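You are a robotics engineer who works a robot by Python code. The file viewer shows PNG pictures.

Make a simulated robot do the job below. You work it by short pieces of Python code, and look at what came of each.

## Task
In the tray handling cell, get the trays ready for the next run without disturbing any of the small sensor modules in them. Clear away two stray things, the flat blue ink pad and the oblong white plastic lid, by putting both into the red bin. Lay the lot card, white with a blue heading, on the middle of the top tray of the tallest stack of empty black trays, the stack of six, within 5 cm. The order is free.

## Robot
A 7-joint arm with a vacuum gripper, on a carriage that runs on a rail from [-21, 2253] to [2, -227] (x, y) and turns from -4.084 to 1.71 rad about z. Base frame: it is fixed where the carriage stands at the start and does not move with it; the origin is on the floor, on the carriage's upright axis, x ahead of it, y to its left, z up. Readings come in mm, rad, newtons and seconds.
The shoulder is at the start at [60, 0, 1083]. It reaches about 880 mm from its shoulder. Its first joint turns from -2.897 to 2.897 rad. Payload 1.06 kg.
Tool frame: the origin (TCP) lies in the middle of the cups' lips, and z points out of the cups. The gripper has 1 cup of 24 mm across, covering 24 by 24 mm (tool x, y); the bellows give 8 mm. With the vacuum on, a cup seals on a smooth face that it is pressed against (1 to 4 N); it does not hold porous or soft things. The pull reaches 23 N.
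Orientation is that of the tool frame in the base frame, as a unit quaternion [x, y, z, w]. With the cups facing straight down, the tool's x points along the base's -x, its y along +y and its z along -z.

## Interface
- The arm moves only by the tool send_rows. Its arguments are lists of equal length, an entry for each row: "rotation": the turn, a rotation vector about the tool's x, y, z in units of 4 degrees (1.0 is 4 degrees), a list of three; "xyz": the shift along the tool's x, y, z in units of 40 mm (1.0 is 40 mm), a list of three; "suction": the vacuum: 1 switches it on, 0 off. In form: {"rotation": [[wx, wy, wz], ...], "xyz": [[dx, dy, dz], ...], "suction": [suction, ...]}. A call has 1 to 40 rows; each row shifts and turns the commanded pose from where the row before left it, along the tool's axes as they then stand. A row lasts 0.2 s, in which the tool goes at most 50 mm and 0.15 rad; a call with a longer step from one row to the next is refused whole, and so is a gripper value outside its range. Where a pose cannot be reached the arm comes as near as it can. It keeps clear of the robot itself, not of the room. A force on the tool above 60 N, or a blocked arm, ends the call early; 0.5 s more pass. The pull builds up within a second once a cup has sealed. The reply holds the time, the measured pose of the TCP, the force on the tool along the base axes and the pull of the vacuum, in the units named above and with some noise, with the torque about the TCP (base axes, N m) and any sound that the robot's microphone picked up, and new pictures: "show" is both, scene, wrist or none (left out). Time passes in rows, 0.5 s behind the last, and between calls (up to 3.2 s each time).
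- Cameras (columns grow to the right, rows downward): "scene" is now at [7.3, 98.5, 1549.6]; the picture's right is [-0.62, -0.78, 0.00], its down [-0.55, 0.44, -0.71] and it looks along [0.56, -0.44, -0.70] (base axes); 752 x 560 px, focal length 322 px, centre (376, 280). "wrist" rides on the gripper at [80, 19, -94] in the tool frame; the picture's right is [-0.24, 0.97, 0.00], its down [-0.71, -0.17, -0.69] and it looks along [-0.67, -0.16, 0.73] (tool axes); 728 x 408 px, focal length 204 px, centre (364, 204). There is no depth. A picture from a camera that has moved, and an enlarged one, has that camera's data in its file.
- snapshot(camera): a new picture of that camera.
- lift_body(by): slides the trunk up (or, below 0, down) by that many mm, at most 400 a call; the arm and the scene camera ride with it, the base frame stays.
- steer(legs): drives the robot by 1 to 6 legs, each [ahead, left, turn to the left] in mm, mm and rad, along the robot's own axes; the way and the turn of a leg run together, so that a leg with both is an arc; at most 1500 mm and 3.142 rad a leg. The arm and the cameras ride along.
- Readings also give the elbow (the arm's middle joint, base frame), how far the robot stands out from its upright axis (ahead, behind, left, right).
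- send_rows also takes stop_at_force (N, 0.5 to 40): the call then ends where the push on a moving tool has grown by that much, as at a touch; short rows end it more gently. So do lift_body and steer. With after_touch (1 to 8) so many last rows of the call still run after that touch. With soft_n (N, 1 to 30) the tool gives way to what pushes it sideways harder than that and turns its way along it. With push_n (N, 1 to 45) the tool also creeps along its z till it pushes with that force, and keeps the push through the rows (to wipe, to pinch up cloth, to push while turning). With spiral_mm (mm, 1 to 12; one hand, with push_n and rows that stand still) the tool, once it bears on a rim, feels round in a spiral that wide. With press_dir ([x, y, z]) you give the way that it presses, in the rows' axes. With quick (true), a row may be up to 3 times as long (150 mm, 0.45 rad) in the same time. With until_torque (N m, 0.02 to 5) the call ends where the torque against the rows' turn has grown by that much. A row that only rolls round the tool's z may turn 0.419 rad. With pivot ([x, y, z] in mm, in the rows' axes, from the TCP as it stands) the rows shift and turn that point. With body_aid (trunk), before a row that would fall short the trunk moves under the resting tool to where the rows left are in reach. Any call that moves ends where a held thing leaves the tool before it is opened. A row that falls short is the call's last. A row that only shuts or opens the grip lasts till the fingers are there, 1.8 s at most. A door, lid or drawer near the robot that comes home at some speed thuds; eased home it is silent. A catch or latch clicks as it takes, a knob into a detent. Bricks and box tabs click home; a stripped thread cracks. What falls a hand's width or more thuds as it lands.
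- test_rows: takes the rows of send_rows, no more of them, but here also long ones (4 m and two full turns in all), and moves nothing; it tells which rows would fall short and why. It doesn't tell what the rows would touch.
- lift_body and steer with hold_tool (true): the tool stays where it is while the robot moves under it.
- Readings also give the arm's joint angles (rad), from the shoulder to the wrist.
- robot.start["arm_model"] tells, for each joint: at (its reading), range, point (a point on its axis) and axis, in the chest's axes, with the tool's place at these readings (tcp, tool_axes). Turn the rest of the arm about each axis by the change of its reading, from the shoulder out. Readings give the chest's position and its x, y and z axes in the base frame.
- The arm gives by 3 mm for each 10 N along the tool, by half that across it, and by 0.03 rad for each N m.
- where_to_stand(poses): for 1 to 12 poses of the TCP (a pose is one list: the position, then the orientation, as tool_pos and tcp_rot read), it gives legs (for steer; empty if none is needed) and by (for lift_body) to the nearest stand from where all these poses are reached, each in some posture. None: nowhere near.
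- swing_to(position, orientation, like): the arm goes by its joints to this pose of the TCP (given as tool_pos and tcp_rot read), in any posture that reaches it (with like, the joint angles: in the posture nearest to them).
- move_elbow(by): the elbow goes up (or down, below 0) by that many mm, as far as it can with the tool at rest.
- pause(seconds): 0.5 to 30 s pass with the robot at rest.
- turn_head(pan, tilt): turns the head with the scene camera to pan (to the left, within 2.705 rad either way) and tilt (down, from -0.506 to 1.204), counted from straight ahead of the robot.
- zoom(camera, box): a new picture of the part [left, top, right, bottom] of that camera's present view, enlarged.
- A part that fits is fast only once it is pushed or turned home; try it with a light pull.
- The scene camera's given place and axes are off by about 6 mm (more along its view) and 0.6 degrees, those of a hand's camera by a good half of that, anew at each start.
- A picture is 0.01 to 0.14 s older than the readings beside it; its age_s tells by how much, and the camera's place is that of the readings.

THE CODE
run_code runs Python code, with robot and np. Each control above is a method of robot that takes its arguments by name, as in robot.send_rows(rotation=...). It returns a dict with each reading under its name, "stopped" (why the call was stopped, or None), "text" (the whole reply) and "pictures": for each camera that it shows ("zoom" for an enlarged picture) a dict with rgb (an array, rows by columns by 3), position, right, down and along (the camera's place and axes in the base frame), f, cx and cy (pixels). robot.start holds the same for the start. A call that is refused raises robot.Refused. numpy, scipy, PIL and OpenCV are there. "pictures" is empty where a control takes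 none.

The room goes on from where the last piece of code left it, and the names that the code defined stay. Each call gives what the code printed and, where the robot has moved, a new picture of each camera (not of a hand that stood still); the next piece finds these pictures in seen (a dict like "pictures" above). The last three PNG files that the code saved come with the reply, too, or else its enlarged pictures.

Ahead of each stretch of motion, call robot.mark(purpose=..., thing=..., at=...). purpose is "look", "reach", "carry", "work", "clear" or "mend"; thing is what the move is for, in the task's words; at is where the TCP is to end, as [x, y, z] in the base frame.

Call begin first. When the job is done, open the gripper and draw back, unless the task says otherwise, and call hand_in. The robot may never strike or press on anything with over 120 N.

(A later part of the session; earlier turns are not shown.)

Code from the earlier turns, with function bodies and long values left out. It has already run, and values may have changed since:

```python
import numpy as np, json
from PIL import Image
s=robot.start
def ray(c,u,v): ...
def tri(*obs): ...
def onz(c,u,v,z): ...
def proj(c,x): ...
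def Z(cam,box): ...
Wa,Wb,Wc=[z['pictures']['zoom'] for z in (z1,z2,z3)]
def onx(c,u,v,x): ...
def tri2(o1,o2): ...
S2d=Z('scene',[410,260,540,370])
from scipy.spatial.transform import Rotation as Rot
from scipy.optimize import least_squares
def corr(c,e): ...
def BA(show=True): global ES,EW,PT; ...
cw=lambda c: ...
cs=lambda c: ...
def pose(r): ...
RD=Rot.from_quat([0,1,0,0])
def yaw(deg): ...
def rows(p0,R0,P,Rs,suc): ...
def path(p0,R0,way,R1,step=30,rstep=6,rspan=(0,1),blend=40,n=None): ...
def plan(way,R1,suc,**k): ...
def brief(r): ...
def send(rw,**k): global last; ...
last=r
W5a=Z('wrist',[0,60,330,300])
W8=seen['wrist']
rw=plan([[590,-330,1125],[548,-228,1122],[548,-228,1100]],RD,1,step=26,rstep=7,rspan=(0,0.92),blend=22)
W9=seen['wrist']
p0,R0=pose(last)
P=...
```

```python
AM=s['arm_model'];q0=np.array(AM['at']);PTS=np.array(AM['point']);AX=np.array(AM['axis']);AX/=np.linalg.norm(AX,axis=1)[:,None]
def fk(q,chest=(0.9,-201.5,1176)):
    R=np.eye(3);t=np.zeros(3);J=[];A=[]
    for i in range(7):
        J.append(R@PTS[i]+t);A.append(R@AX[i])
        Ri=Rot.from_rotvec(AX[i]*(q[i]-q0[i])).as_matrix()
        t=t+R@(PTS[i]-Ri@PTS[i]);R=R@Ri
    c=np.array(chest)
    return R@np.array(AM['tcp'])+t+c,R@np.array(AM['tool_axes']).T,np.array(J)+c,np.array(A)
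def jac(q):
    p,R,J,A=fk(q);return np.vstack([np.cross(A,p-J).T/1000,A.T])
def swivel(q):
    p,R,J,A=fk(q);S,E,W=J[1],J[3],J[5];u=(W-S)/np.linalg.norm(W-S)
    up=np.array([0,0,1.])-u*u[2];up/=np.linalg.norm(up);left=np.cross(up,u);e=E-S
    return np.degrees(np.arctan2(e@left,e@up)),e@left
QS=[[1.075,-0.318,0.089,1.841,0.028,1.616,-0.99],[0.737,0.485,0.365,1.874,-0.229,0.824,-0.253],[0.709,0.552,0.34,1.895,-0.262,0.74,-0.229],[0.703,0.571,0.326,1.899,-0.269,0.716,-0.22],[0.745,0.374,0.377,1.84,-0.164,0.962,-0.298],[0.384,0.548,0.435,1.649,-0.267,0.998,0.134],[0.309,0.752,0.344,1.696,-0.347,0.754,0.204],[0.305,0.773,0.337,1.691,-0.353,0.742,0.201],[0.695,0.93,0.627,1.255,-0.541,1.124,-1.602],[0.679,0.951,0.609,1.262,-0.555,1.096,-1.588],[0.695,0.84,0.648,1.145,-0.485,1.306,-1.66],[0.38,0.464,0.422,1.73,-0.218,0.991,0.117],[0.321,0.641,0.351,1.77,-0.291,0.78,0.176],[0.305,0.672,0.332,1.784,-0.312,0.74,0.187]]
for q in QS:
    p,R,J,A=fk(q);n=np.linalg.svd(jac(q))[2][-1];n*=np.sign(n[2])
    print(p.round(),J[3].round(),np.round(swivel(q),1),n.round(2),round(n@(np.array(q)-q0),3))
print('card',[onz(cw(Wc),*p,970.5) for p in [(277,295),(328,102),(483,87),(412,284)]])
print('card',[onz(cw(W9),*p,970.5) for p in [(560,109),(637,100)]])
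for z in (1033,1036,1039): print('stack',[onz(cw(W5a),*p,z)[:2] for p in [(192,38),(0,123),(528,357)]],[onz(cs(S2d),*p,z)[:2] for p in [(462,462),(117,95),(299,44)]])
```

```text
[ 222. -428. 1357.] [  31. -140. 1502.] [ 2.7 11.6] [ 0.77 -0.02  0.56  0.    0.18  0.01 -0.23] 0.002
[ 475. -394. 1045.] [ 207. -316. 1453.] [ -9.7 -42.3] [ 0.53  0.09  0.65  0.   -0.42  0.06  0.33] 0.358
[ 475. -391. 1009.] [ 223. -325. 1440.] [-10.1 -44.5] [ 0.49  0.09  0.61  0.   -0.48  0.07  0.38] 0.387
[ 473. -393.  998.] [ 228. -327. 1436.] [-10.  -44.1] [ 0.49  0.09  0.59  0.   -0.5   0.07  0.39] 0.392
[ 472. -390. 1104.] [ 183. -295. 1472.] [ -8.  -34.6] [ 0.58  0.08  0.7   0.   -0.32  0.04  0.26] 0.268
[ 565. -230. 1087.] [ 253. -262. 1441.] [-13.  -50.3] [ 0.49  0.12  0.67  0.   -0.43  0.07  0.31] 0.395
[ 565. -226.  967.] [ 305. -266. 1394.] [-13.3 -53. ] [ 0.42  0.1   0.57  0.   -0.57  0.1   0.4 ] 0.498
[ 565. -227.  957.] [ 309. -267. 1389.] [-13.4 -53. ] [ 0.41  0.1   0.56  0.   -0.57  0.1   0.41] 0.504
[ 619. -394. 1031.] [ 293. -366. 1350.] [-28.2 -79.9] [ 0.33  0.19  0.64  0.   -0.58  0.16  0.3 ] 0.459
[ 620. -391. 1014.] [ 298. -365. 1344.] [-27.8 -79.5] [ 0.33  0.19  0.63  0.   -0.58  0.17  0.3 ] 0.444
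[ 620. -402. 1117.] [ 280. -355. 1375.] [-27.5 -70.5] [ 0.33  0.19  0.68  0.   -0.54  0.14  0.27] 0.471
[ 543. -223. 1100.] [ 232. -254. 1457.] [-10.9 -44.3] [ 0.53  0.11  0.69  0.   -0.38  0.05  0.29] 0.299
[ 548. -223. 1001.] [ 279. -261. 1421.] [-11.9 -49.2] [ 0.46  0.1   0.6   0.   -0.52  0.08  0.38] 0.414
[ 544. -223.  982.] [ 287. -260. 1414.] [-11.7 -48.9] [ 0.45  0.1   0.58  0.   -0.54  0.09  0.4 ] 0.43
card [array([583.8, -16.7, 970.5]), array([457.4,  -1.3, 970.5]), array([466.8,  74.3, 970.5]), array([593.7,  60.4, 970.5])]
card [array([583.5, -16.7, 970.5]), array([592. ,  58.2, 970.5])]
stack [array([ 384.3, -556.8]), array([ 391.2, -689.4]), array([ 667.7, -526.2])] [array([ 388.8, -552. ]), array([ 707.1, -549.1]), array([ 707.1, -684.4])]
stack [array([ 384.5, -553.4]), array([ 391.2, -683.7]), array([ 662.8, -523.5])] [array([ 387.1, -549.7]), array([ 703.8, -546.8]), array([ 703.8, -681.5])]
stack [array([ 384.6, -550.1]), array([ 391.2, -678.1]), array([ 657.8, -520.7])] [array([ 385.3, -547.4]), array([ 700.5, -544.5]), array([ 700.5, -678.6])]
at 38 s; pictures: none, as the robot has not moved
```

```python
def ikstep(q,p,R,w=np.ones(7)):
    q=np.array(q,float)
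    for _ in range(6):
        pp,RR,_,_=fk(q);e=np.r_[(p-pp)/1000,Rot.from_matrix(R.as_matrix()@RR.T).as_rotvec()]
        if np.linalg.norm(e)<1e-5: break
        Jw=jac(q)*w;q+=w*(Jw.T@np.linalg.solve(Jw@Jw.T+1e-6*np.eye(6),e))
    return q
def sim(q,way,R1,w=np.ones(7),n=30,**k):
    p,R,_,_=fk(q);P,Rs=path(p,Rot.from_matrix(R),way,R1,n=n,**k);out=[]
    for a,b in zip(P,Rs): q=ikstep(q,a,b,w);out.append(q)
    return out
SEG=[(0,1,[[430,-398,1190],[476,-394,1100],[476,-394,1045]],RD,dict(blend=80)),
(1,3,[[473,-393,998]],RD,{}),(3,4,[[472,-390,1104]],RD,{}),(4,5,[[566,-228,1108],[566,-228,1088]],RD,{}),(5,7,[[565,-227,957]],RD,{}),
(7,8,[[566,-228,1115],[620,-394,1115],[620,-394,1031]],yaw(90),dict(rspan=(.25,.92))),(8,10,[[620,-402,1117]],yaw(90),{}),
(10,11,[[590,-330,1125],[545,-224,1122],[545,-224,1102]],RD,{}),(11,13,[[544,-223,982]],RD,{})]
for a,b,way,R1,k in SEG:
    q=sim(QS[a],way,R1,**k)[-1];print(q.round(2),QS[b],round(swivel(q)[0],1),round(swivel(QS[b])[0],1))
```

```text
[ 0.75  0.49  0.38  1.87 -0.24  0.83 -0.24] [0.737, 0.485, 0.365, 1.874, -0.229, 0.824, -0.253] -10.1 -9.7
[ 0.71  0.57  0.33  1.9  -0.27  0.71 -0.22] [0.703, 0.571, 0.326, 1.899, -0.269, 0.716, -0.22] -10.2 -10.0
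[ 0.76  0.37  0.39  1.84 -0.17  0.96 -0.29] [0.745, 0.374, 0.377, 1.84, -0.164, 0.962, -0.298] -8.3 -8.0
[ 0.37  0.55  0.42  1.64 -0.26  1.01  0.13] [0.384, 0.548, 0.435, 1.649, -0.267, 0.998, 0.134] -12.6 -13.0
[ 0.32  0.77  0.35  1.69 -0.37  0.74  0.21] [0.305, 0.773, 0.337, 1.691, -0.353, 0.742, 0.201] -13.9 -13.4
[ 0.7   0.93  0.64  1.25 -0.56  1.13 -1.59] [0.695, 0.93, 0.627, 1.255, -0.541, 1.124, -1.602] -28.7 -28.2
[ 0.7   0.84  0.67  1.15 -0.5   1.3  -1.65] [0.695, 0.84, 0.648, 1.145, -0.485, 1.306, -1.66] -28.2 -27.5
[ 0.38  0.47  0.42  1.72 -0.22  1.    0.12] [0.38, 0.464, 0.422, 1.73, -0.218, 0.991, 0.117] -11.0 -10.9
[ 0.32  0.67  0.35  1.79 -0.32  0.74  0.2 ] [0.305, 0.672, 0.332, 1.784, -0.312, 0.74, 0.187] -12.2 -11.7
at 38 s; pictures: none, as the robot has not moved
```

```python
def boxd(P,lo,hi): return np.linalg.norm(np.maximum(0,np.maximum(np.array(lo)-P[:,:2],P[:,:2]-np.array(hi))),axis=1)
def clear(q):
    p,R,J,A=fk(q);t=np.linspace(0,1,25)[:,None]
    P=np.vstack([J[1]+t*(J[3]-J[1]),J[3]+t*(J[5]-J[3])]);rad=np.r_[np.full(25,58),np.linspace(58,40,25)]
    return (boxd(P,[300,-2000],[340,-524])-rad).min(),(boxd(P,[300,57],[340,2000])-rad).min()
def rep(qs,name):
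    c=np.array([clear(q) for q in qs]);print(name,'clear R,L',c.min(0).round(),'end',qs[-1].round(2),np.round(swivel(qs[-1])),fk(qs[-1])[2][3].round())
def setsw(q,deg):
    p,R,_,_=fk(q);q=np.array(q,float);R=Rot.from_matrix(R)
    for _ in range(400):
        e=deg-swivel(q)[0]
        if abs(e)<.2:break
        n=np.linalg.svd(jac(q))[2][-1];g=(swivel(q+1e-3*n)[0]-swivel(q)[0])/1e-3
        q=ikstep(q+n*np.clip(e/g,-.02,.02),p,R)
    return q
qn=np.array(last['joint angles'])
for sw in (None,0,10):
  for y0,y1 in ((-6.7,0),(-50,-43.3),(-96.7,-90)):
    q=qn if sw is None else setsw(qn,sw)
    a=sim(q,[[545,-224,1115],[525,29,1115],[525,29,970]],yaw(y0),rspan=(.25,.9));rep(a,f'{sw} {y0} pick')
    b=sim(a[-1],[[525,29,1110],[545,-616,1110],[545,-616,1037]],yaw(y1),n=60);rep(b,'     place')
```

```text
None -6.7 pick clear R,L [206.  85.] end [-0.19  0.78  0.37  1.64 -0.37  0.79  0.84] [-15. -57.] [ 312. -141. 1387.]
     place clear R,L [-5. 85.] end [ 0.83  1.02  0.26  0.93 -0.24  1.22 -0.6 ] [-13. -27.] [ 271. -416. 1320.]
None -50 pick clear R,L [206.  78.] end [-0.27  0.76  0.25  1.64 -0.25  0.78  1.51] [-10. -39.] [ 304. -124. 1391.]
     place clear R,L [ 4. 77.] end [ 0.76  1.    0.12  0.93 -0.11  1.21  0.09] [ -6. -12.] [ 280. -405. 1323.]
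None -96.7 pick clear R,L [206.  68.] end [-0.37  0.75  0.13  1.64 -0.12  0.76  2.24] [ -5. -19.] [ 295. -107. 1394.]
     place clear R,L [14. 68.] end [ 0.7   1.   -0.03  0.93  0.02  1.21  0.85] [1. 3.] [ 290. -394. 1323.]
0 -6.7 pick clear R,L [255.  63.] end [-0.41  0.75  0.07  1.64 -0.06  0.76  0.62] [ -3. -10.] [ 291.  -98. 1394.]
     place clear R,L [18. 63.] end [ 0.67  1.   -0.09  0.93  0.08  1.21 -0.74] [4. 9.] [ 294. -389. 1323.]
0 -50 pick clear R,L [255.  52.] end [-0.5   0.75 -0.05  1.64  0.05  0.76  1.3 ] [2. 8.] [ 283.  -82. 1394.]
     place clear R,L [25. 52.] end [ 0.61  1.01 -0.21  0.93  0.19  1.22 -0.04] [10. 21.] [ 302. -380. 1321.]
0 -96.7 pick clear R,L [255.  40.] end [-0.6   0.75 -0.18  1.64  0.18  0.77  2.02] [ 7. 27.] [ 274.  -65. 1393.]
     place clear R,L [32. 40.] end [ 0.56  1.02 -0.34  0.93  0.3   1.23  0.73] [16. 34.] [ 310. -371. 1318.]
10 -6.7 pick clear R,L [282.  36.] end [-0.62  0.76 -0.22  1.64  0.22  0.77  0.42] [ 9. 33.] [ 272.  -60. 1392.]
     place clear R,L [34. 36.] end [ 0.54  1.03 -0.37  0.93  0.33  1.23 -0.85] [18. 37.] [ 313. -368. 1317.]
10 -50 pick clear R,L [282.  24.] end [-0.72  0.78 -0.34  1.64  0.34  0.79  1.09] [14. 53.] [ 263.  -42. 1388.]
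     place clear R,L [40. 24.] end [ 0.5   1.05 -0.48  0.93  0.43  1.25 -0.14] [23. 47.] [ 320. -361. 1314.]
10 -96.7 pick clear R,L [282.  11.] end [-0.81  0.81 -0.48  1.64  0.48  0.82  1.81] [20. 75.] [ 253.  -23. 1382.]
     place clear R,L [46. 11.] end [ 0.45  1.07 -0.59  0.93  0.53  1.27  0.64] [29. 58.] [ 327. -353. 1308.]
at 38 s; pictures: none, as the robot has not moved
```

```python
CC=np.array([525.3,29.0]);ang=-6.7
off=np.array([24,16.]);c_,s_=np.cos(np.radians(ang)),np.sin(np.radians(ang))
G=CC+np.array([[c_,-s_],[s_,c_]])@off;print(G)
T=np.array([545,-614])+off
a=sim(qn,[[545,-224,1115],[*G,1115],[*G,970]],yaw(-96.7),rspan=(.2,.85));rep(a,'pick')
b=sim(a[-1],[[*G,1112],[560,-330,1112],[*T,1080],[*T,1037]],yaw(-90),n=60);rep(b,'place')
rw=plan([[545,-224,1115],[*G,1115],[*G,990]],yaw(-96.7),0,step=34,rstep=7.5,rspan=(.2,.9),blend=50)
print(len(rw['xyz']),robot.test_rows(**rw)['text'])
p0,R0=pose(last);P,Rs=path(p0,R0,[[545,-224,1115],[*G,1115],[*G,990]],yaw(-96.7),step=34,rstep=7.5,rspan=(.2,.9),blend=50)
for p,R in zip(P,Rs): print(p.round(),(p+R.apply([80,19,-94])).round())
```

```text
[551.00282738  42.0906327 ]
pick clear R,L [206.  67.] end [-0.38  0.82  0.12  1.5  -0.12  0.83  2.23] [ -5. -18.] [ 307.  -99. 1376.]
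place clear R,L [31. 67.] end [ 0.66  1.04 -0.    0.87  0.    1.24  0.91] [0. 0.] [ 300. -388. 1313.]
24 every row is in reach
[ 545. -224.  985.] [ 466. -205. 1079.]
[ 545. -224.  993.] [ 465. -205. 1087.]
[ 545. -224. 1005.] [ 465. -205. 1099.]
[ 545. -224. 1022.] [ 465. -205. 1116.]
[ 545. -224. 1044.] [ 465. -205. 1138.]
[ 545. -224. 1070.] [ 465. -204. 1164.]
[ 545. -217. 1095.] [ 467. -192. 1189.]
[ 546. -198. 1111.] [ 471. -162. 1205.]
[ 546. -172. 1115.] [ 477. -127. 1209.]
[ 547. -146. 1115.] [ 484.  -93. 1209.]
[ 547. -120. 1115.] [ 492.  -60. 1209.]
[ 548.  -95. 1115.] [ 501.  -27. 1209.]
[ 549.  -69. 1115.] [ 510.    4. 1209.]
[ 549.  -43. 1115.] [ 520.   35. 1209.]
[ 550.  -17. 1115.] [ 531.   63. 1209.]
[ 550.    9. 1113.] [ 542.   91. 1207.]
[ 551.   31. 1101.] [ 553.  113. 1195.]
[ 551.   41. 1077.] [ 564.  122. 1171.]
[ 551.   42. 1051.] [ 574.  121. 1145.]
[ 551.   42. 1029.] [ 579.  119. 1123.]
[ 551.   42. 1012.] [ 579.  119. 1106.]
[ 551.   42. 1000.] [ 579.  119. 1094.]
[551.  42. 992.] [ 579.  119. 1086.]
[551.  42. 990.] [ 579.  119. 1084.]
at 38 s; pictures: scene, wrist
```

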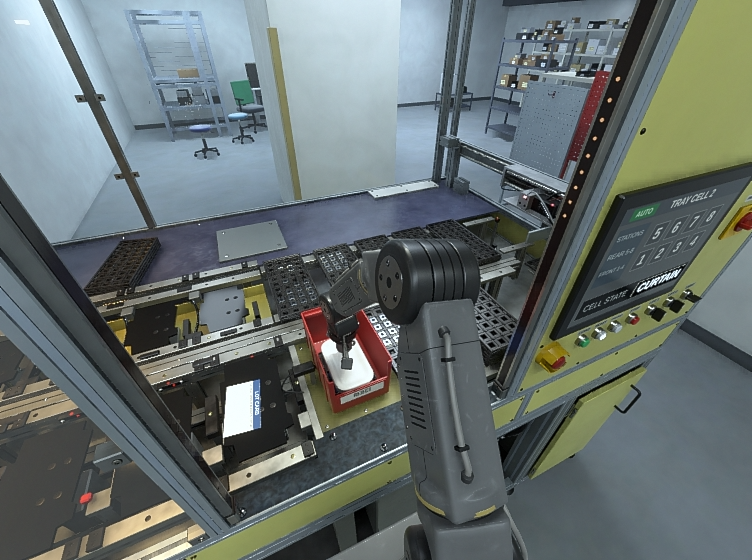

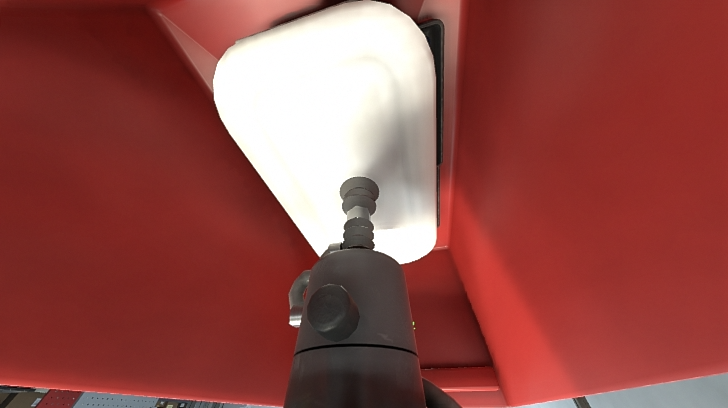

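```python
robot.mark(purpose='clear',thing='oblong white plastic lid',at=[545,-224,983])
send(dict(rotation=[[0,0,0]]*2,xyz=[[0,0,0]]*2,suction=[0,0]))
if last['pull']<1:
    robot.mark(purpose='reach',thing='lot card',at=[551,42,970])
    send(plan([[545,-224,1115],[*G,1115],[*G,990]],yaw(-96.7),0,step=34,rstep=7.5,rspan=(.2,.9),blend=50))
    S10a=Z('scene',[190,280,430,460])
```

```text
{'stopped': None, 'time_s': 38.5, 'tool_pos': [545.4, -224.5, 982.9], 'tcp_rot': [-0.002, 1.0, -0.004, -0.001], 'force': [-0.1, 0.5, 0.5], 'torque': [-0.02, 0.01, 0.0], 'pull': 0.0, 'joint angles': [0.305, 0.672, 0.332, 1.784, -0.312, 0.74, 0.185], 'elbow': [286.8, -257.7, 1416.7], 'chest position': [0.8, -201.5, 1176.0]}
['mean force: [-0.14, -0.14, -0.21]', "joints allow a turn about the tool's z of: [3.84, -3.665]"]
{'stopped': None, 'time_s': 43.6, 'tool_pos': [550.2, 41.2, 990.6], 'tcp_rot': [0.748, 0.664, -0.002, -0.003], 'force': [-0.8, 0.2, 0.5], 'torque': [-0.02, -0.03, 0.04], 'pull': 0.1, 'joint angles': [-0.391, 0.78, 0.099, 1.504, -0.086, 0.866, 2.204], 'elbow': [298.7, -99.5, 1388.1], 'chest position': [0.9, -201.5, 1176.5]}
["joints allow a turn about the tool's z of: [1.396, -5.76]"]
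at 44 s; pictures: scene, wrist, 082_zoom.png
```

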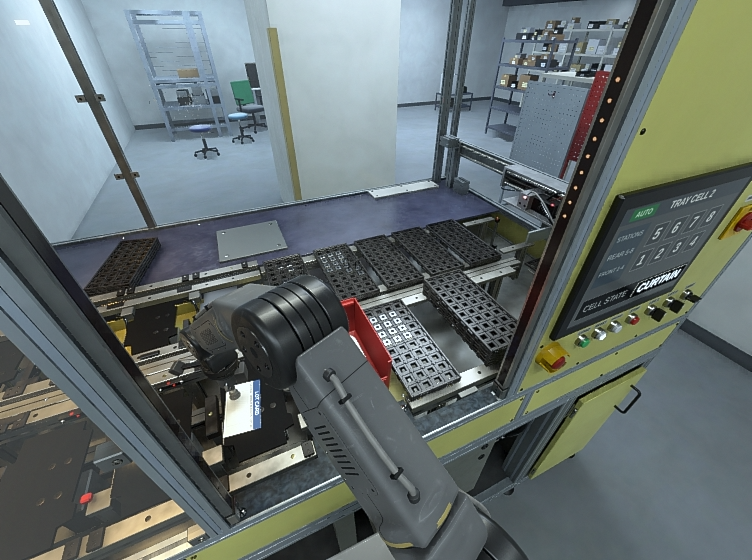

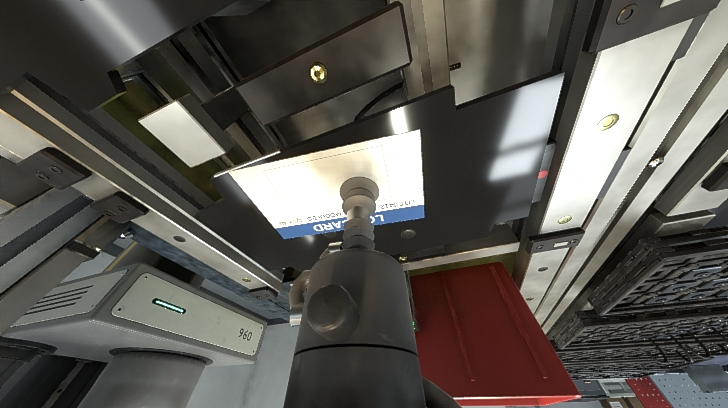

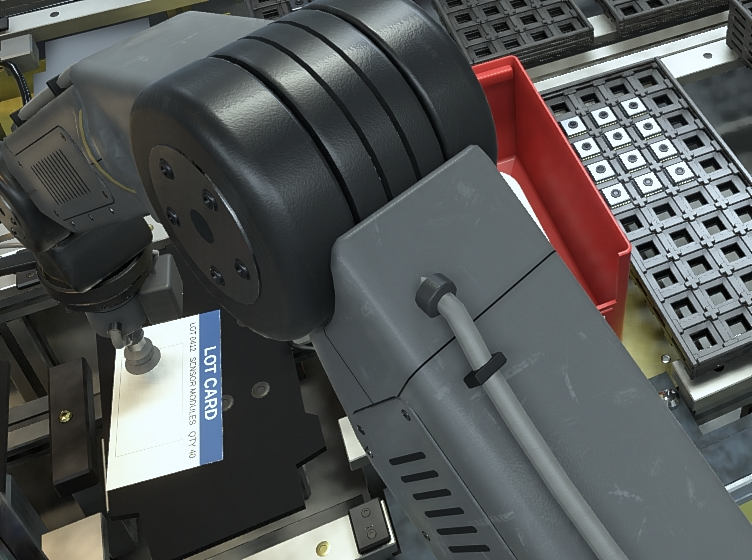

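```python
W10=seen['wrist']
cor=np.array([onz(cw(W10),*p,970.5) for p in [(424,218),(283,239),(228,172),(420,129)]]);print(cor,cor.mean(0))
if np.linalg.norm(cor.mean(0)[:2]-CC)<6:
    p0,R0=pose(last)
    P=[[*G,z] for z in np.arange(p0[2]-3,958,-3)]
    send(rows(p0,R0,P,[yaw(-96.7)]*len(P),1),stop_at_force=2.5)
```

```text
[[583.4 -15.4 970.5]
 [454.1   0.3 970.5]
 [464.   77.2 970.5]
 [593.   62.3 970.5]] [523.625  31.1   970.5  ]
{'stopped': "stopped in row 6: the force on the tool changed by as much as was asked; the commanded pose now lies on the row's line, as far along as the tool got", 'time_s': 45.4, 'tool_pos': [553.4, 41.7, 979.9], 'tcp_rot': [0.747, 0.665, -0.005, 0.004], 'force': [1.3, -1.9, 5.3], 'torque': [-0.32, 0.19, 0.16], 'pull': 15.2, 'joint angles': [-0.403, 0.812, 0.089, 1.485, -0.096, 0.859, 2.21], 'elbow': [304.4, -95.8, 1378.4], 'chest position': [0.5, -201.8, 1176.5]}
["joints allow a turn about the tool's z of: [1.396, -5.76]", "stopped in row 6: the force on the tool changed by as much as was asked; the commanded pose now lies on the row's line, as far along as the tool got"]
at 45 s; pictures: scene, wrist
```

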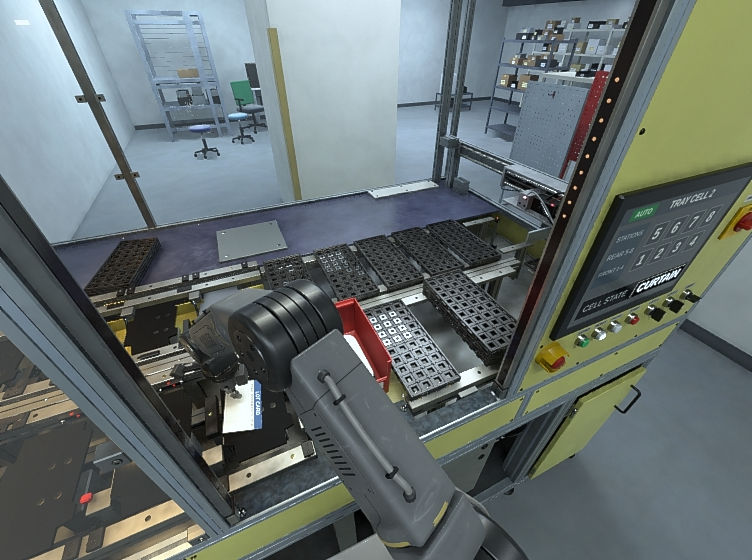

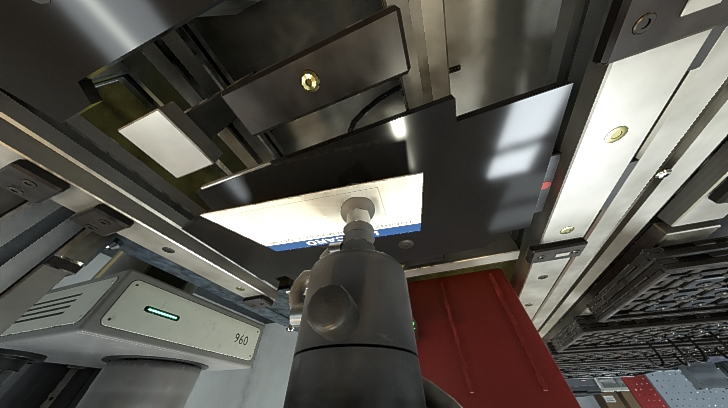

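```python
W11=seen['wrist']
W11a=Z('wrist',[185,140,445,280])
S11a=Z('scene',[195,360,305,445])
```

```text
at 45 s; pictures: 086_zoom.png, 087_zoom.png
```

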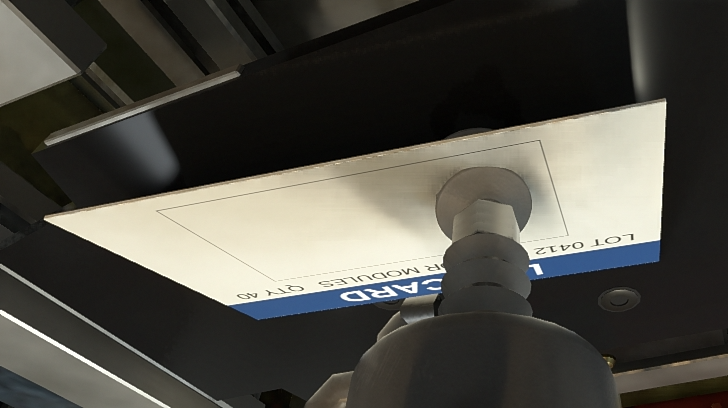

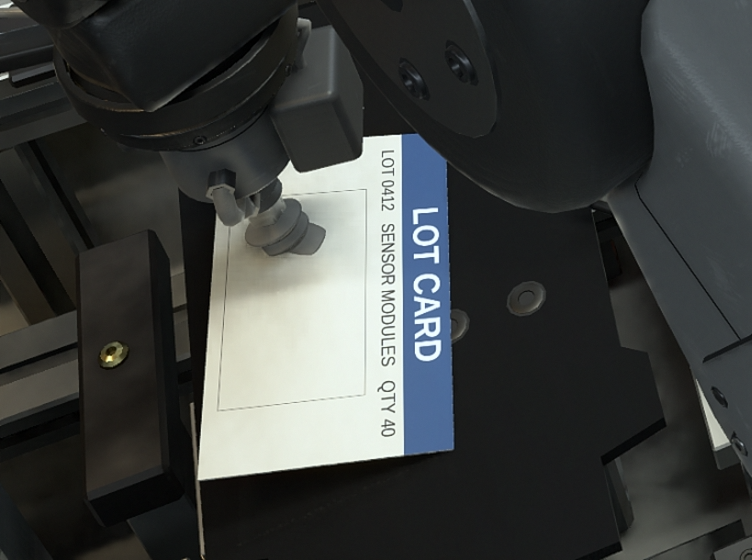

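```python
for nm,o in dict(bf=[(cw(Wc),277,295),(cw(W10),424,218),(cs(S10a),219,310)],bn=[(cw(Wc),328,102),(cw(W10),283,239),(cs(S10a),223,459)],wn=[(cw(Wc),483,87),(cw(W10),228,172),(cs(S10a),107,490)],wf=[(cw(Wc),412,284),(cw(W10),420,129),(cw(W9),637,100)]).items(): print(nm,tri(*o))
CM=np.array([[63.5,-38.1,0],[-63.5,-38.1,0],[-63.5,38.1,0],[63.5,38.1,0]])
def cardpose(obs,x0):
    def f(v): 
        X=Rot.from_rotvec(v[3:]).apply(CM)+v[:3]
        return np.concatenate([(proj(c,X[i])-[u,w])/c['f']*500 for c,i,u,w in obs])
    o=least_squares(f,x0,x_scale=[1,1,1,.01,.01,.01]);v=o.x
    print('centre',v[:3].round(1),'rot',np.degrees(v[3:]).round(1),'res',np.abs(o.fun).max().round(1));print((Rot.from_rotvec(v[3:]).apply(CM)+v[:3]).round(1));return v
c=cw(W11a);d=cs(S11a)
v=cardpose([(c,0,659,262),(c,1,257,320),(c,2,45,219),(c,3,666,101),(d,1,454,450),(d,2,198,481)],[525,29,980,.3,0,-.1])
print('TCP in card frame',Rot.from_rotvec(v[3:]).inv().apply(np.array(last['tool_pos'])-v[:3]))
r=robot.snapshot(camera='wrist');print(r['text'])
```

```text
bf (array([583.8, -16. , 970.3]), [0.7, 0.5, 0.6])
bn (array([456.1,  -0.6, 971.5]), [1.2, 2.1, 0.9])
wn (array([466. ,  75.2, 971.2]), [1.3, 2.5, 1.3])
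wf (array([593.7,  61. , 968.8]), [1.2, 0.6, 0.7])
centre [522.9  28.8 983.2] rot [16.2 -0.7 -6.6] res 2.9
[[581.7 -14.8 972.3]
 [455.6  -0.2 972.8]
 [464.1  72.5 994.1]
 [590.2  57.9 993.6]]
TCP in card frame [28.81574584 14.72660465 -7.64766299]
taken
at 45 s; pictures: none, as the robot has not moved
```

```python
last=robot.pause(seconds=1.0);brief(last)
W12a=Z('wrist',[185,140,445,280])
```

```text
{'stopped': None, 'time_s': 46.4, 'tool_pos': [553.4, 41.6, 979.8], 'tcp_rot': [0.747, 0.665, -0.005, 0.003], 'force': [-1.0, -1.4, 5.8], 'torque': [-0.3, 0.22, 0.14], 'pull': 15.7, 'joint angles': [-0.403, 0.812, 0.089, 1.485, -0.096, 0.859, 2.21], 'elbow': [304.4, -95.8, 1378.4], 'chest position': [0.5, -201.8, 1176.5]}
['mean force: [-0.01, -1.59, 6.33]']
at 46 s; pictures: scene, wrist, 090_zoom.png
```

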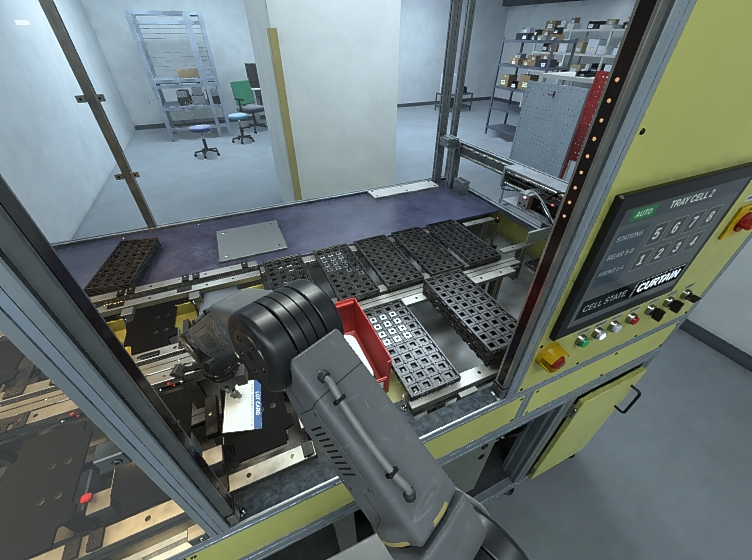

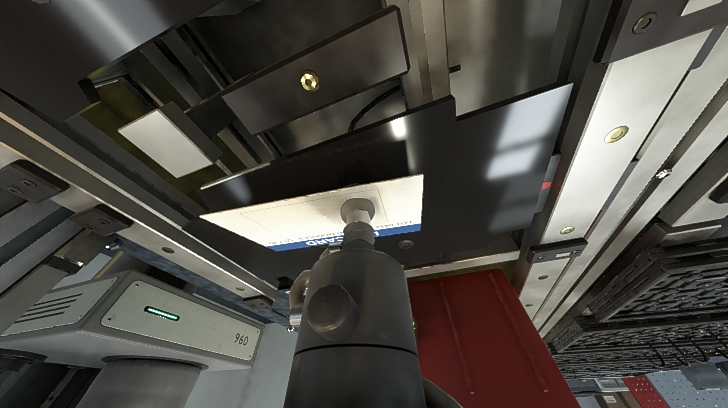

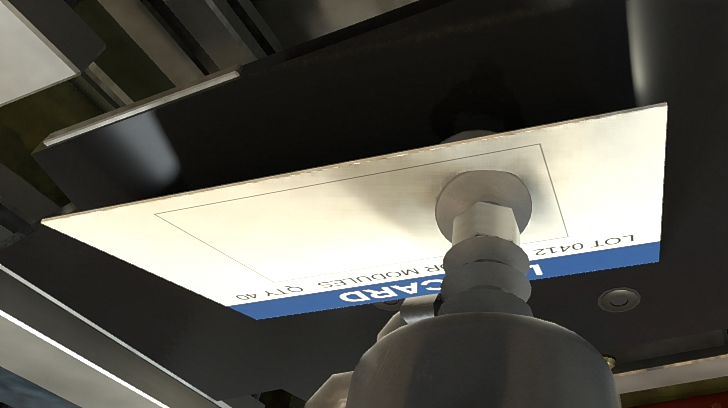

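```python
robot.mark(purpose='mend',thing='lot card',at=[551,42,971])
send(dict(rotation=[[0,0,0]]*3,xyz=[[0,0,0]]*3,suction=[0,0,0]))
W13a=Z('wrist',[185,120,445,280])
S13a=Z('scene',[195,360,305,445])
```

```text
{'stopped': None, 'time_s': 47.5, 'tool_pos': [552.5, 41.6, 978.3], 'tcp_rot': [0.746, 0.666, -0.001, 0.0], 'force': [0.0, -1.5, 5.0], 'torque': [-0.18, 0.22, 0.11], 'pull': 0.1, 'joint angles': [-0.396, 0.81, 0.093, 1.492, -0.091, 0.846, 2.203], 'elbow': [302.3, -99.9, 1378.6], 'chest position': [0.5, -201.8, 1176.5]}
['mean force: [0.31, -1.22, 4.35]', "joints allow a turn about the tool's z of: [1.396, -5.76]"]
at 48 s; pictures: scene, wrist, 093_zoom.png, 094_zoom.png
```

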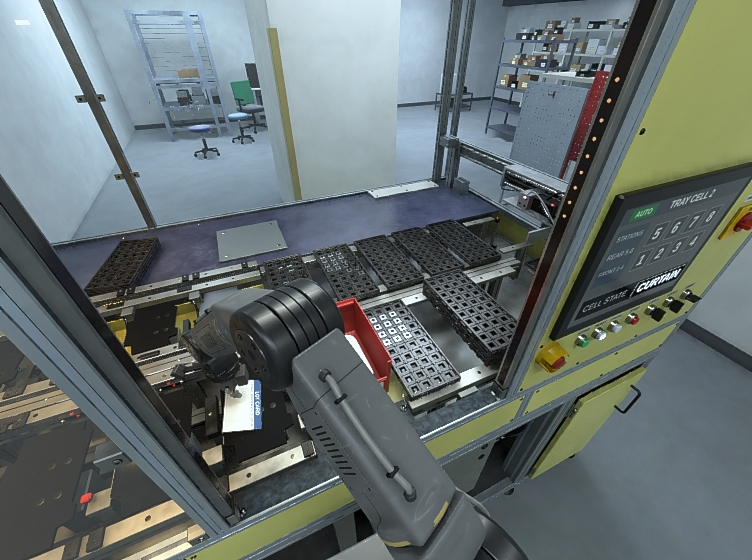

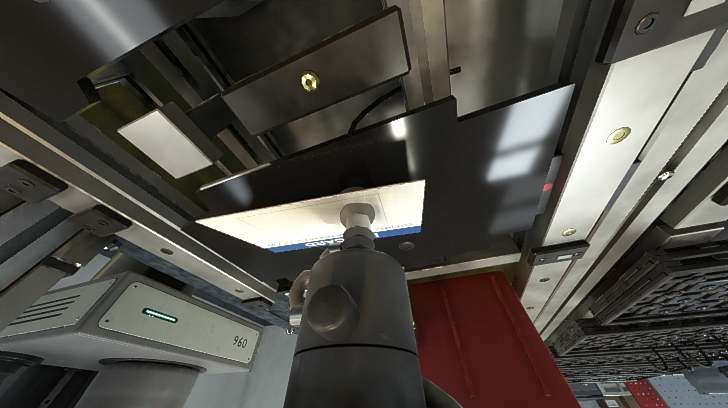

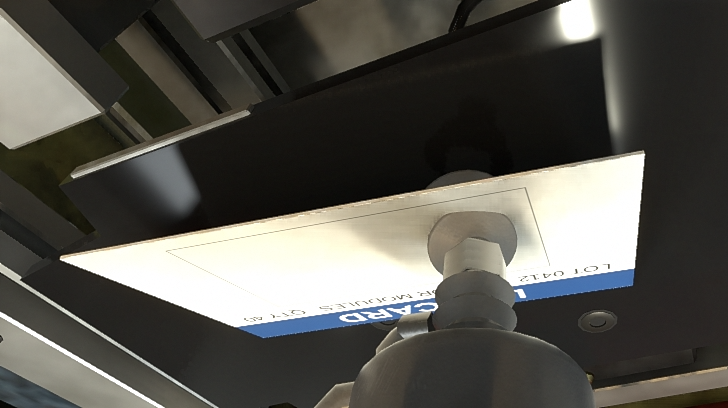

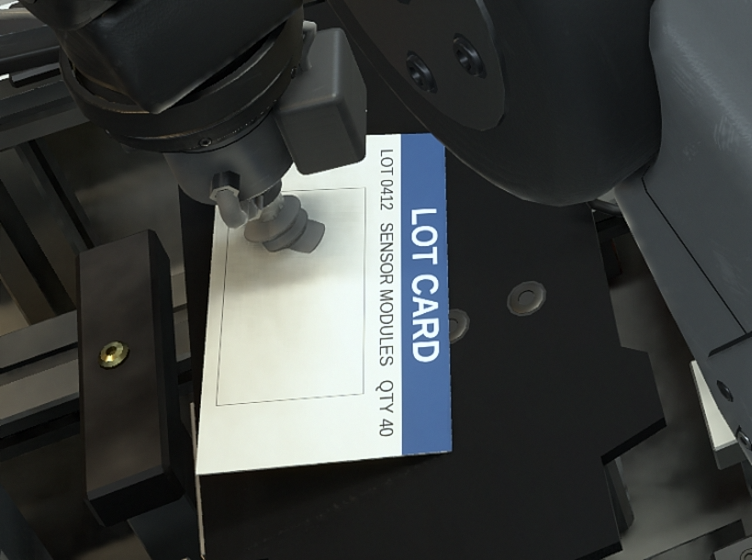

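```python
import cv2
S13b=Z('scene',[212,372,266,412])
W13b=Z('wrist',[320,170,400,250])
c=cw(W13a);d=cs(S13a)
v=cardpose([(c,0,633,285),(c,1,262,337),(c,2,61,258),(c,3,644,153),(d,1,452,451),(d,2,195,474)],[525,29,980,.3,0,-.1])
tp=np.array(last['tool_pos']);print('TCP in card frame',Rot.from_rotvec(v[3:]).inv().apply(tp-v[:3]))
for nm,cam,cc in (('a',S13b,cs(S13b)),('b',W13b,cw(W13b))):
    im=np.ascontiguousarray((255*(cam['rgb']/255.)**0.7).astype(np.uint8))
    for dz,col in ((0,(255,0,0)),(16,(0,255,0))):
        for t in np.linspace(0,2*np.pi,24): cv2.circle(im,tuple(int(x) for x in proj(cc,tp+[12*np.cos(t),12*np.sin(t),dz])),1,col,-1)
    Image.fromarray(im).save(f'cup_{nm}.png')
```

```text
centre [522.4  28.2 983.6] rot [19.3 -1.1 -6.7] res 1.8
[[581.2 -15.  970.8]
 [455.1   0.  971. ]
 [463.7  71.4 996.3]
 [589.8  56.4 996.1]]
TCP in card frame [ 28.26560153  14.19170817 -10.52554523]
at 48 s; pictures: cup_a.png, cup_b.png
```

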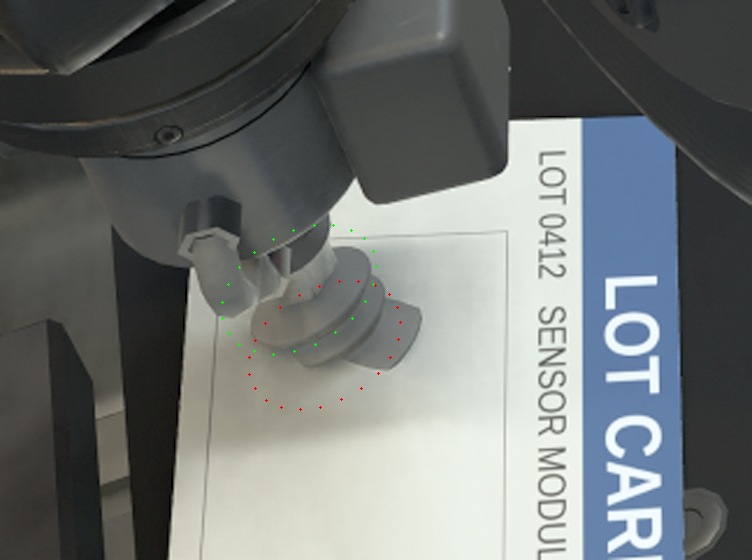

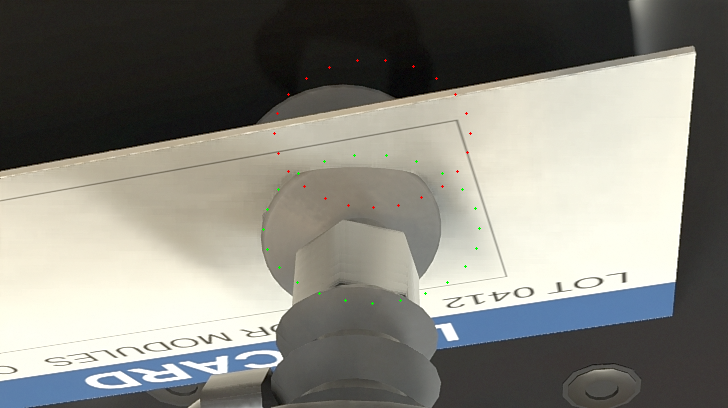

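```python
u=Rot.from_rotvec(v[3:]).apply([0,1,0]);print(u)
p0,R0=pose(last)
robot.mark(purpose='mend',thing='lot card',at=(p0+u*12).round().tolist())
P=[p0+u*d for d in (2,4,6,8,10,12,12,12)]
send(rows(p0,R0,P,[R0]*len(P),0))
W14a=Z('wrist',[185,120,445,280])
S14a=Z('scene',[195,360,305,445])
```

```text
[0.11214292 0.93680052 0.3314042 ]
{'stopped': None, 'time_s': 49.3, 'tool_pos': [553.0, 52.6, 982.2], 'tcp_rot': [0.746, 0.666, -0.001, -0.002], 'force': [-0.2, -1.6, 2.2], 'torque': [-0.1, 0.2, 0.13], 'pull': 0.1, 'joint angles': [-0.415, 0.817, 0.094, 1.463, -0.086, 0.867, 2.215], 'elbow': [304.5, -88.9, 1375.9], 'chest position': [0.7, -201.7, 1176.5]}
['mean force: [-0.24, -1.22, 2.56]', "joints allow a turn about the tool's z of: [1.396, -5.76]"]
at 49 s; pictures: scene, wrist, 099_zoom.png, 100_zoom.png
```

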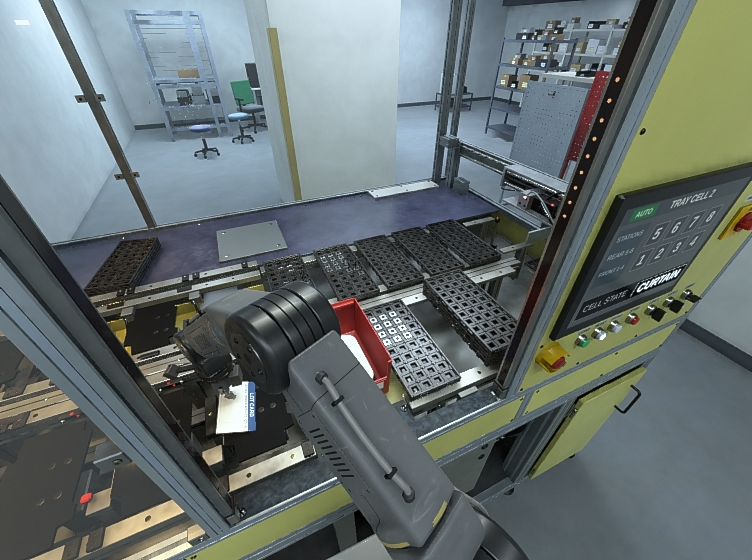

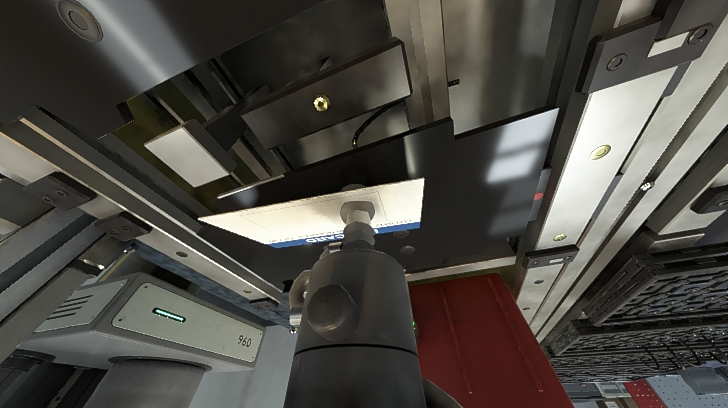

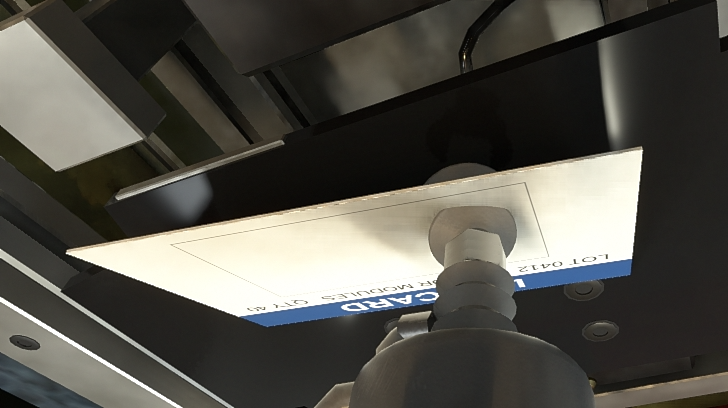

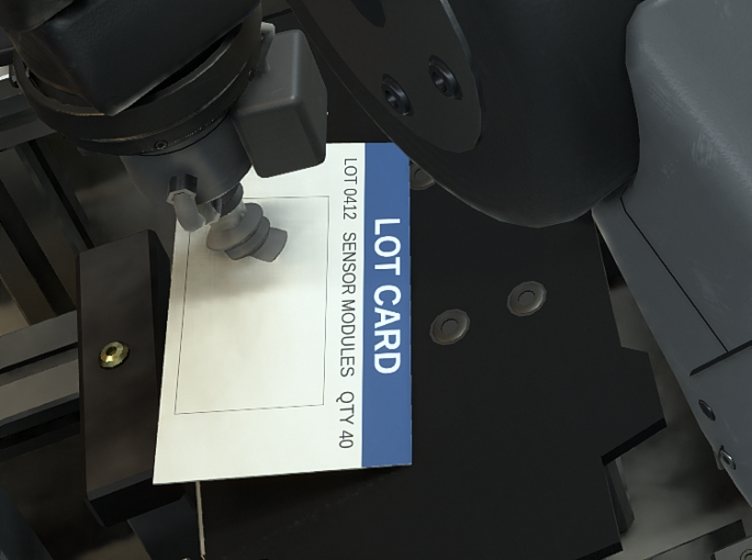

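```python
robot.mark(purpose='mend',thing='lot card',at=[551,24,999])
p0,R0=pose(last)
P=[p0+(np.array([551,24,999])-p0)*t for t in list(np.linspace(0.1,1,10))+[1,1]]
send(rows(p0,R0,P,[R0]*len(P),0))
W15a=Z('wrist',[185,140,445,300])
S15a=Z('scene',[195,360,305,445])
```

```text
{'stopped': None, 'time_s': 51.8, 'tool_pos': [550.7, 24.7, 998.9], 'tcp_rot': [0.746, 0.666, 0.002, -0.001], 'force': [0.9, -0.9, 0.6], 'torque': [0.02, 0.07, -0.03], 'pull': 0.0, 'joint angles': [-0.367, 0.747, 0.093, 1.539, -0.077, 0.855, 2.169], 'elbow': [295.6, -108.1, 1396.7], 'chest position': [0.8, -201.5, 1176.5]}
['mean force: [0.01, 0.12, 1.06]', "joints allow a turn about the tool's z of: [1.571, -5.76]"]
at 52 s; pictures: scene, wrist, 103_zoom.png, 104_zoom.png
```

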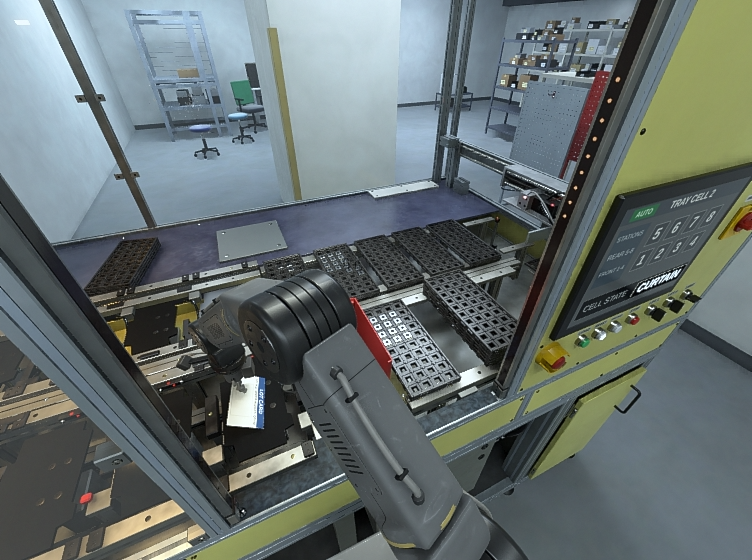

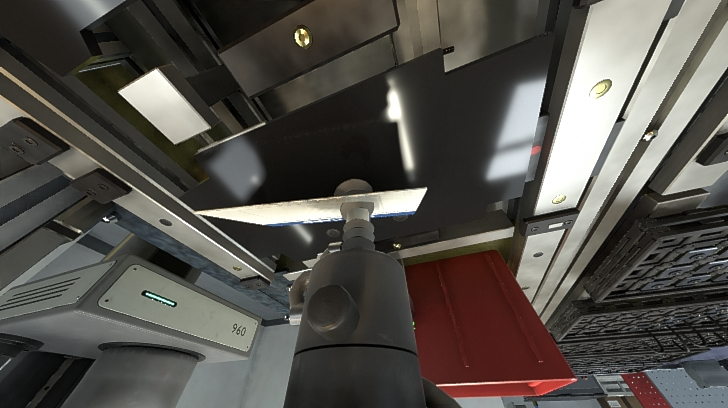

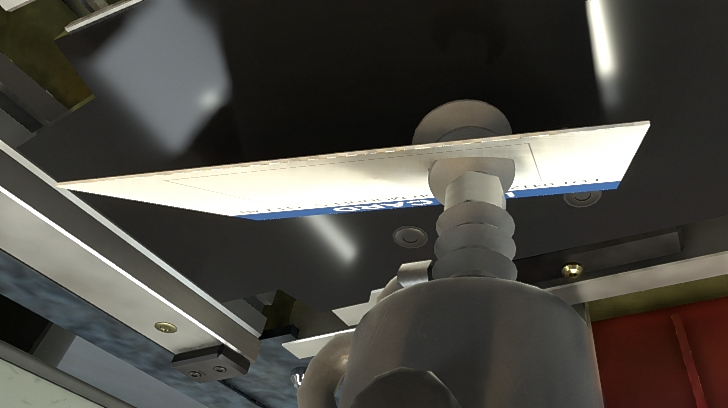

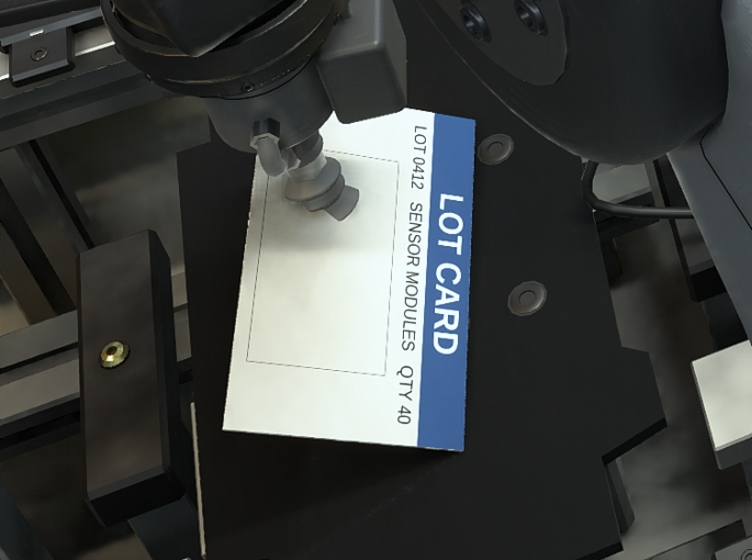

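```python
c=cw(W15a);d=cs(S15a)
v=cardpose([(c,0,618,188),(c,1,258,221),(c,2,58,187),(c,3,650,123),(d,1,463,451),(d,2,223,429),(d,0,475,119)],[525,10,990,.5,0,-.1])
tp=np.array(last['tool_pos']);Rc=Rot.from_rotvec(v[3:]);print('TCP in card frame',Rc.inv().apply(tp-v[:3]),'normal',Rc.apply([0,0,1]))
S15b=Z('scene',[218,366,268,404])
W15b=Z('wrist',[320,170,400,250])
```

```text
centre [521.4  15.9 996.1] rot [34.1 -4.9 -9.5] res 1.8
[[ 578.8  -26.6  976.7]
 [ 454.    -3.7  972.6]
 [ 463.9   58.4 1015.6]
 [ 588.8   35.5 1019.7]]
TCP in card frame [27.33686329 12.54467812 -6.30603714] normal [-0.12773632 -0.55055132  0.82497071]
at 52 s; pictures: 106_zoom.png, 107_zoom.png
```

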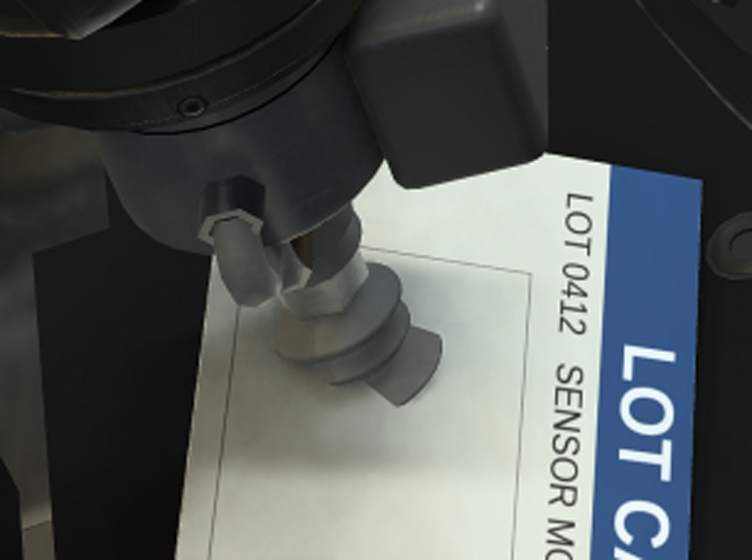

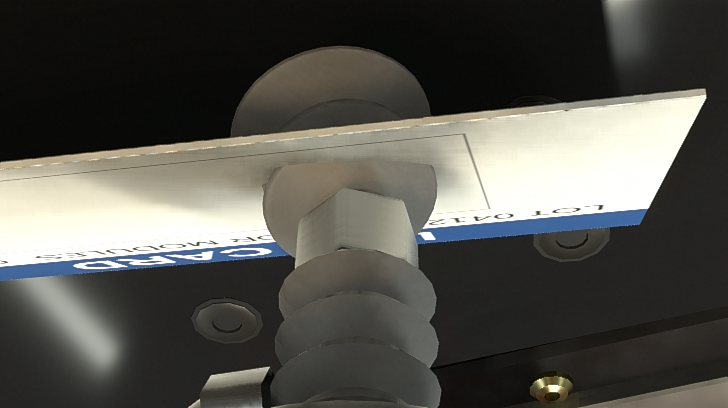

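```python
robot.mark(purpose='mend',thing='lot card',at=[551,24,1011])
p0,R0=pose(last)
P=[p0+(np.array([551,24,1011])-p0)*t for t in list(np.linspace(1/6,1,6))+[1,1,1]]
send(rows(p0,R0,P,[R0]*len(P),0))
W16a=Z('wrist',[185,140,445,300])
S16a=Z('scene',[195,360,305,445])
```

```text
{'stopped': None, 'time_s': 53.7, 'tool_pos': [552.1, 22.9, 1008.6], 'tcp_rot': [0.746, 0.666, 0.003, -0.001], 'force': [0.4, -0.1, 1.1], 'torque': [0.01, -0.03, 0.02], 'pull': 0.1, 'joint angles': [-0.367, 0.724, 0.091, 1.539, -0.073, 0.876, 2.166], 'elbow': [291.3, -110.3, 1400.9], 'chest position': [0.8, -201.5, 1176.5]}
['mean force: [-0.34, 0.03, -0.1]', "joints allow a turn about the tool's z of: [1.571, -5.76]"]
at 54 s; pictures: scene, wrist, 109_zoom.png, 110_zoom.png
```

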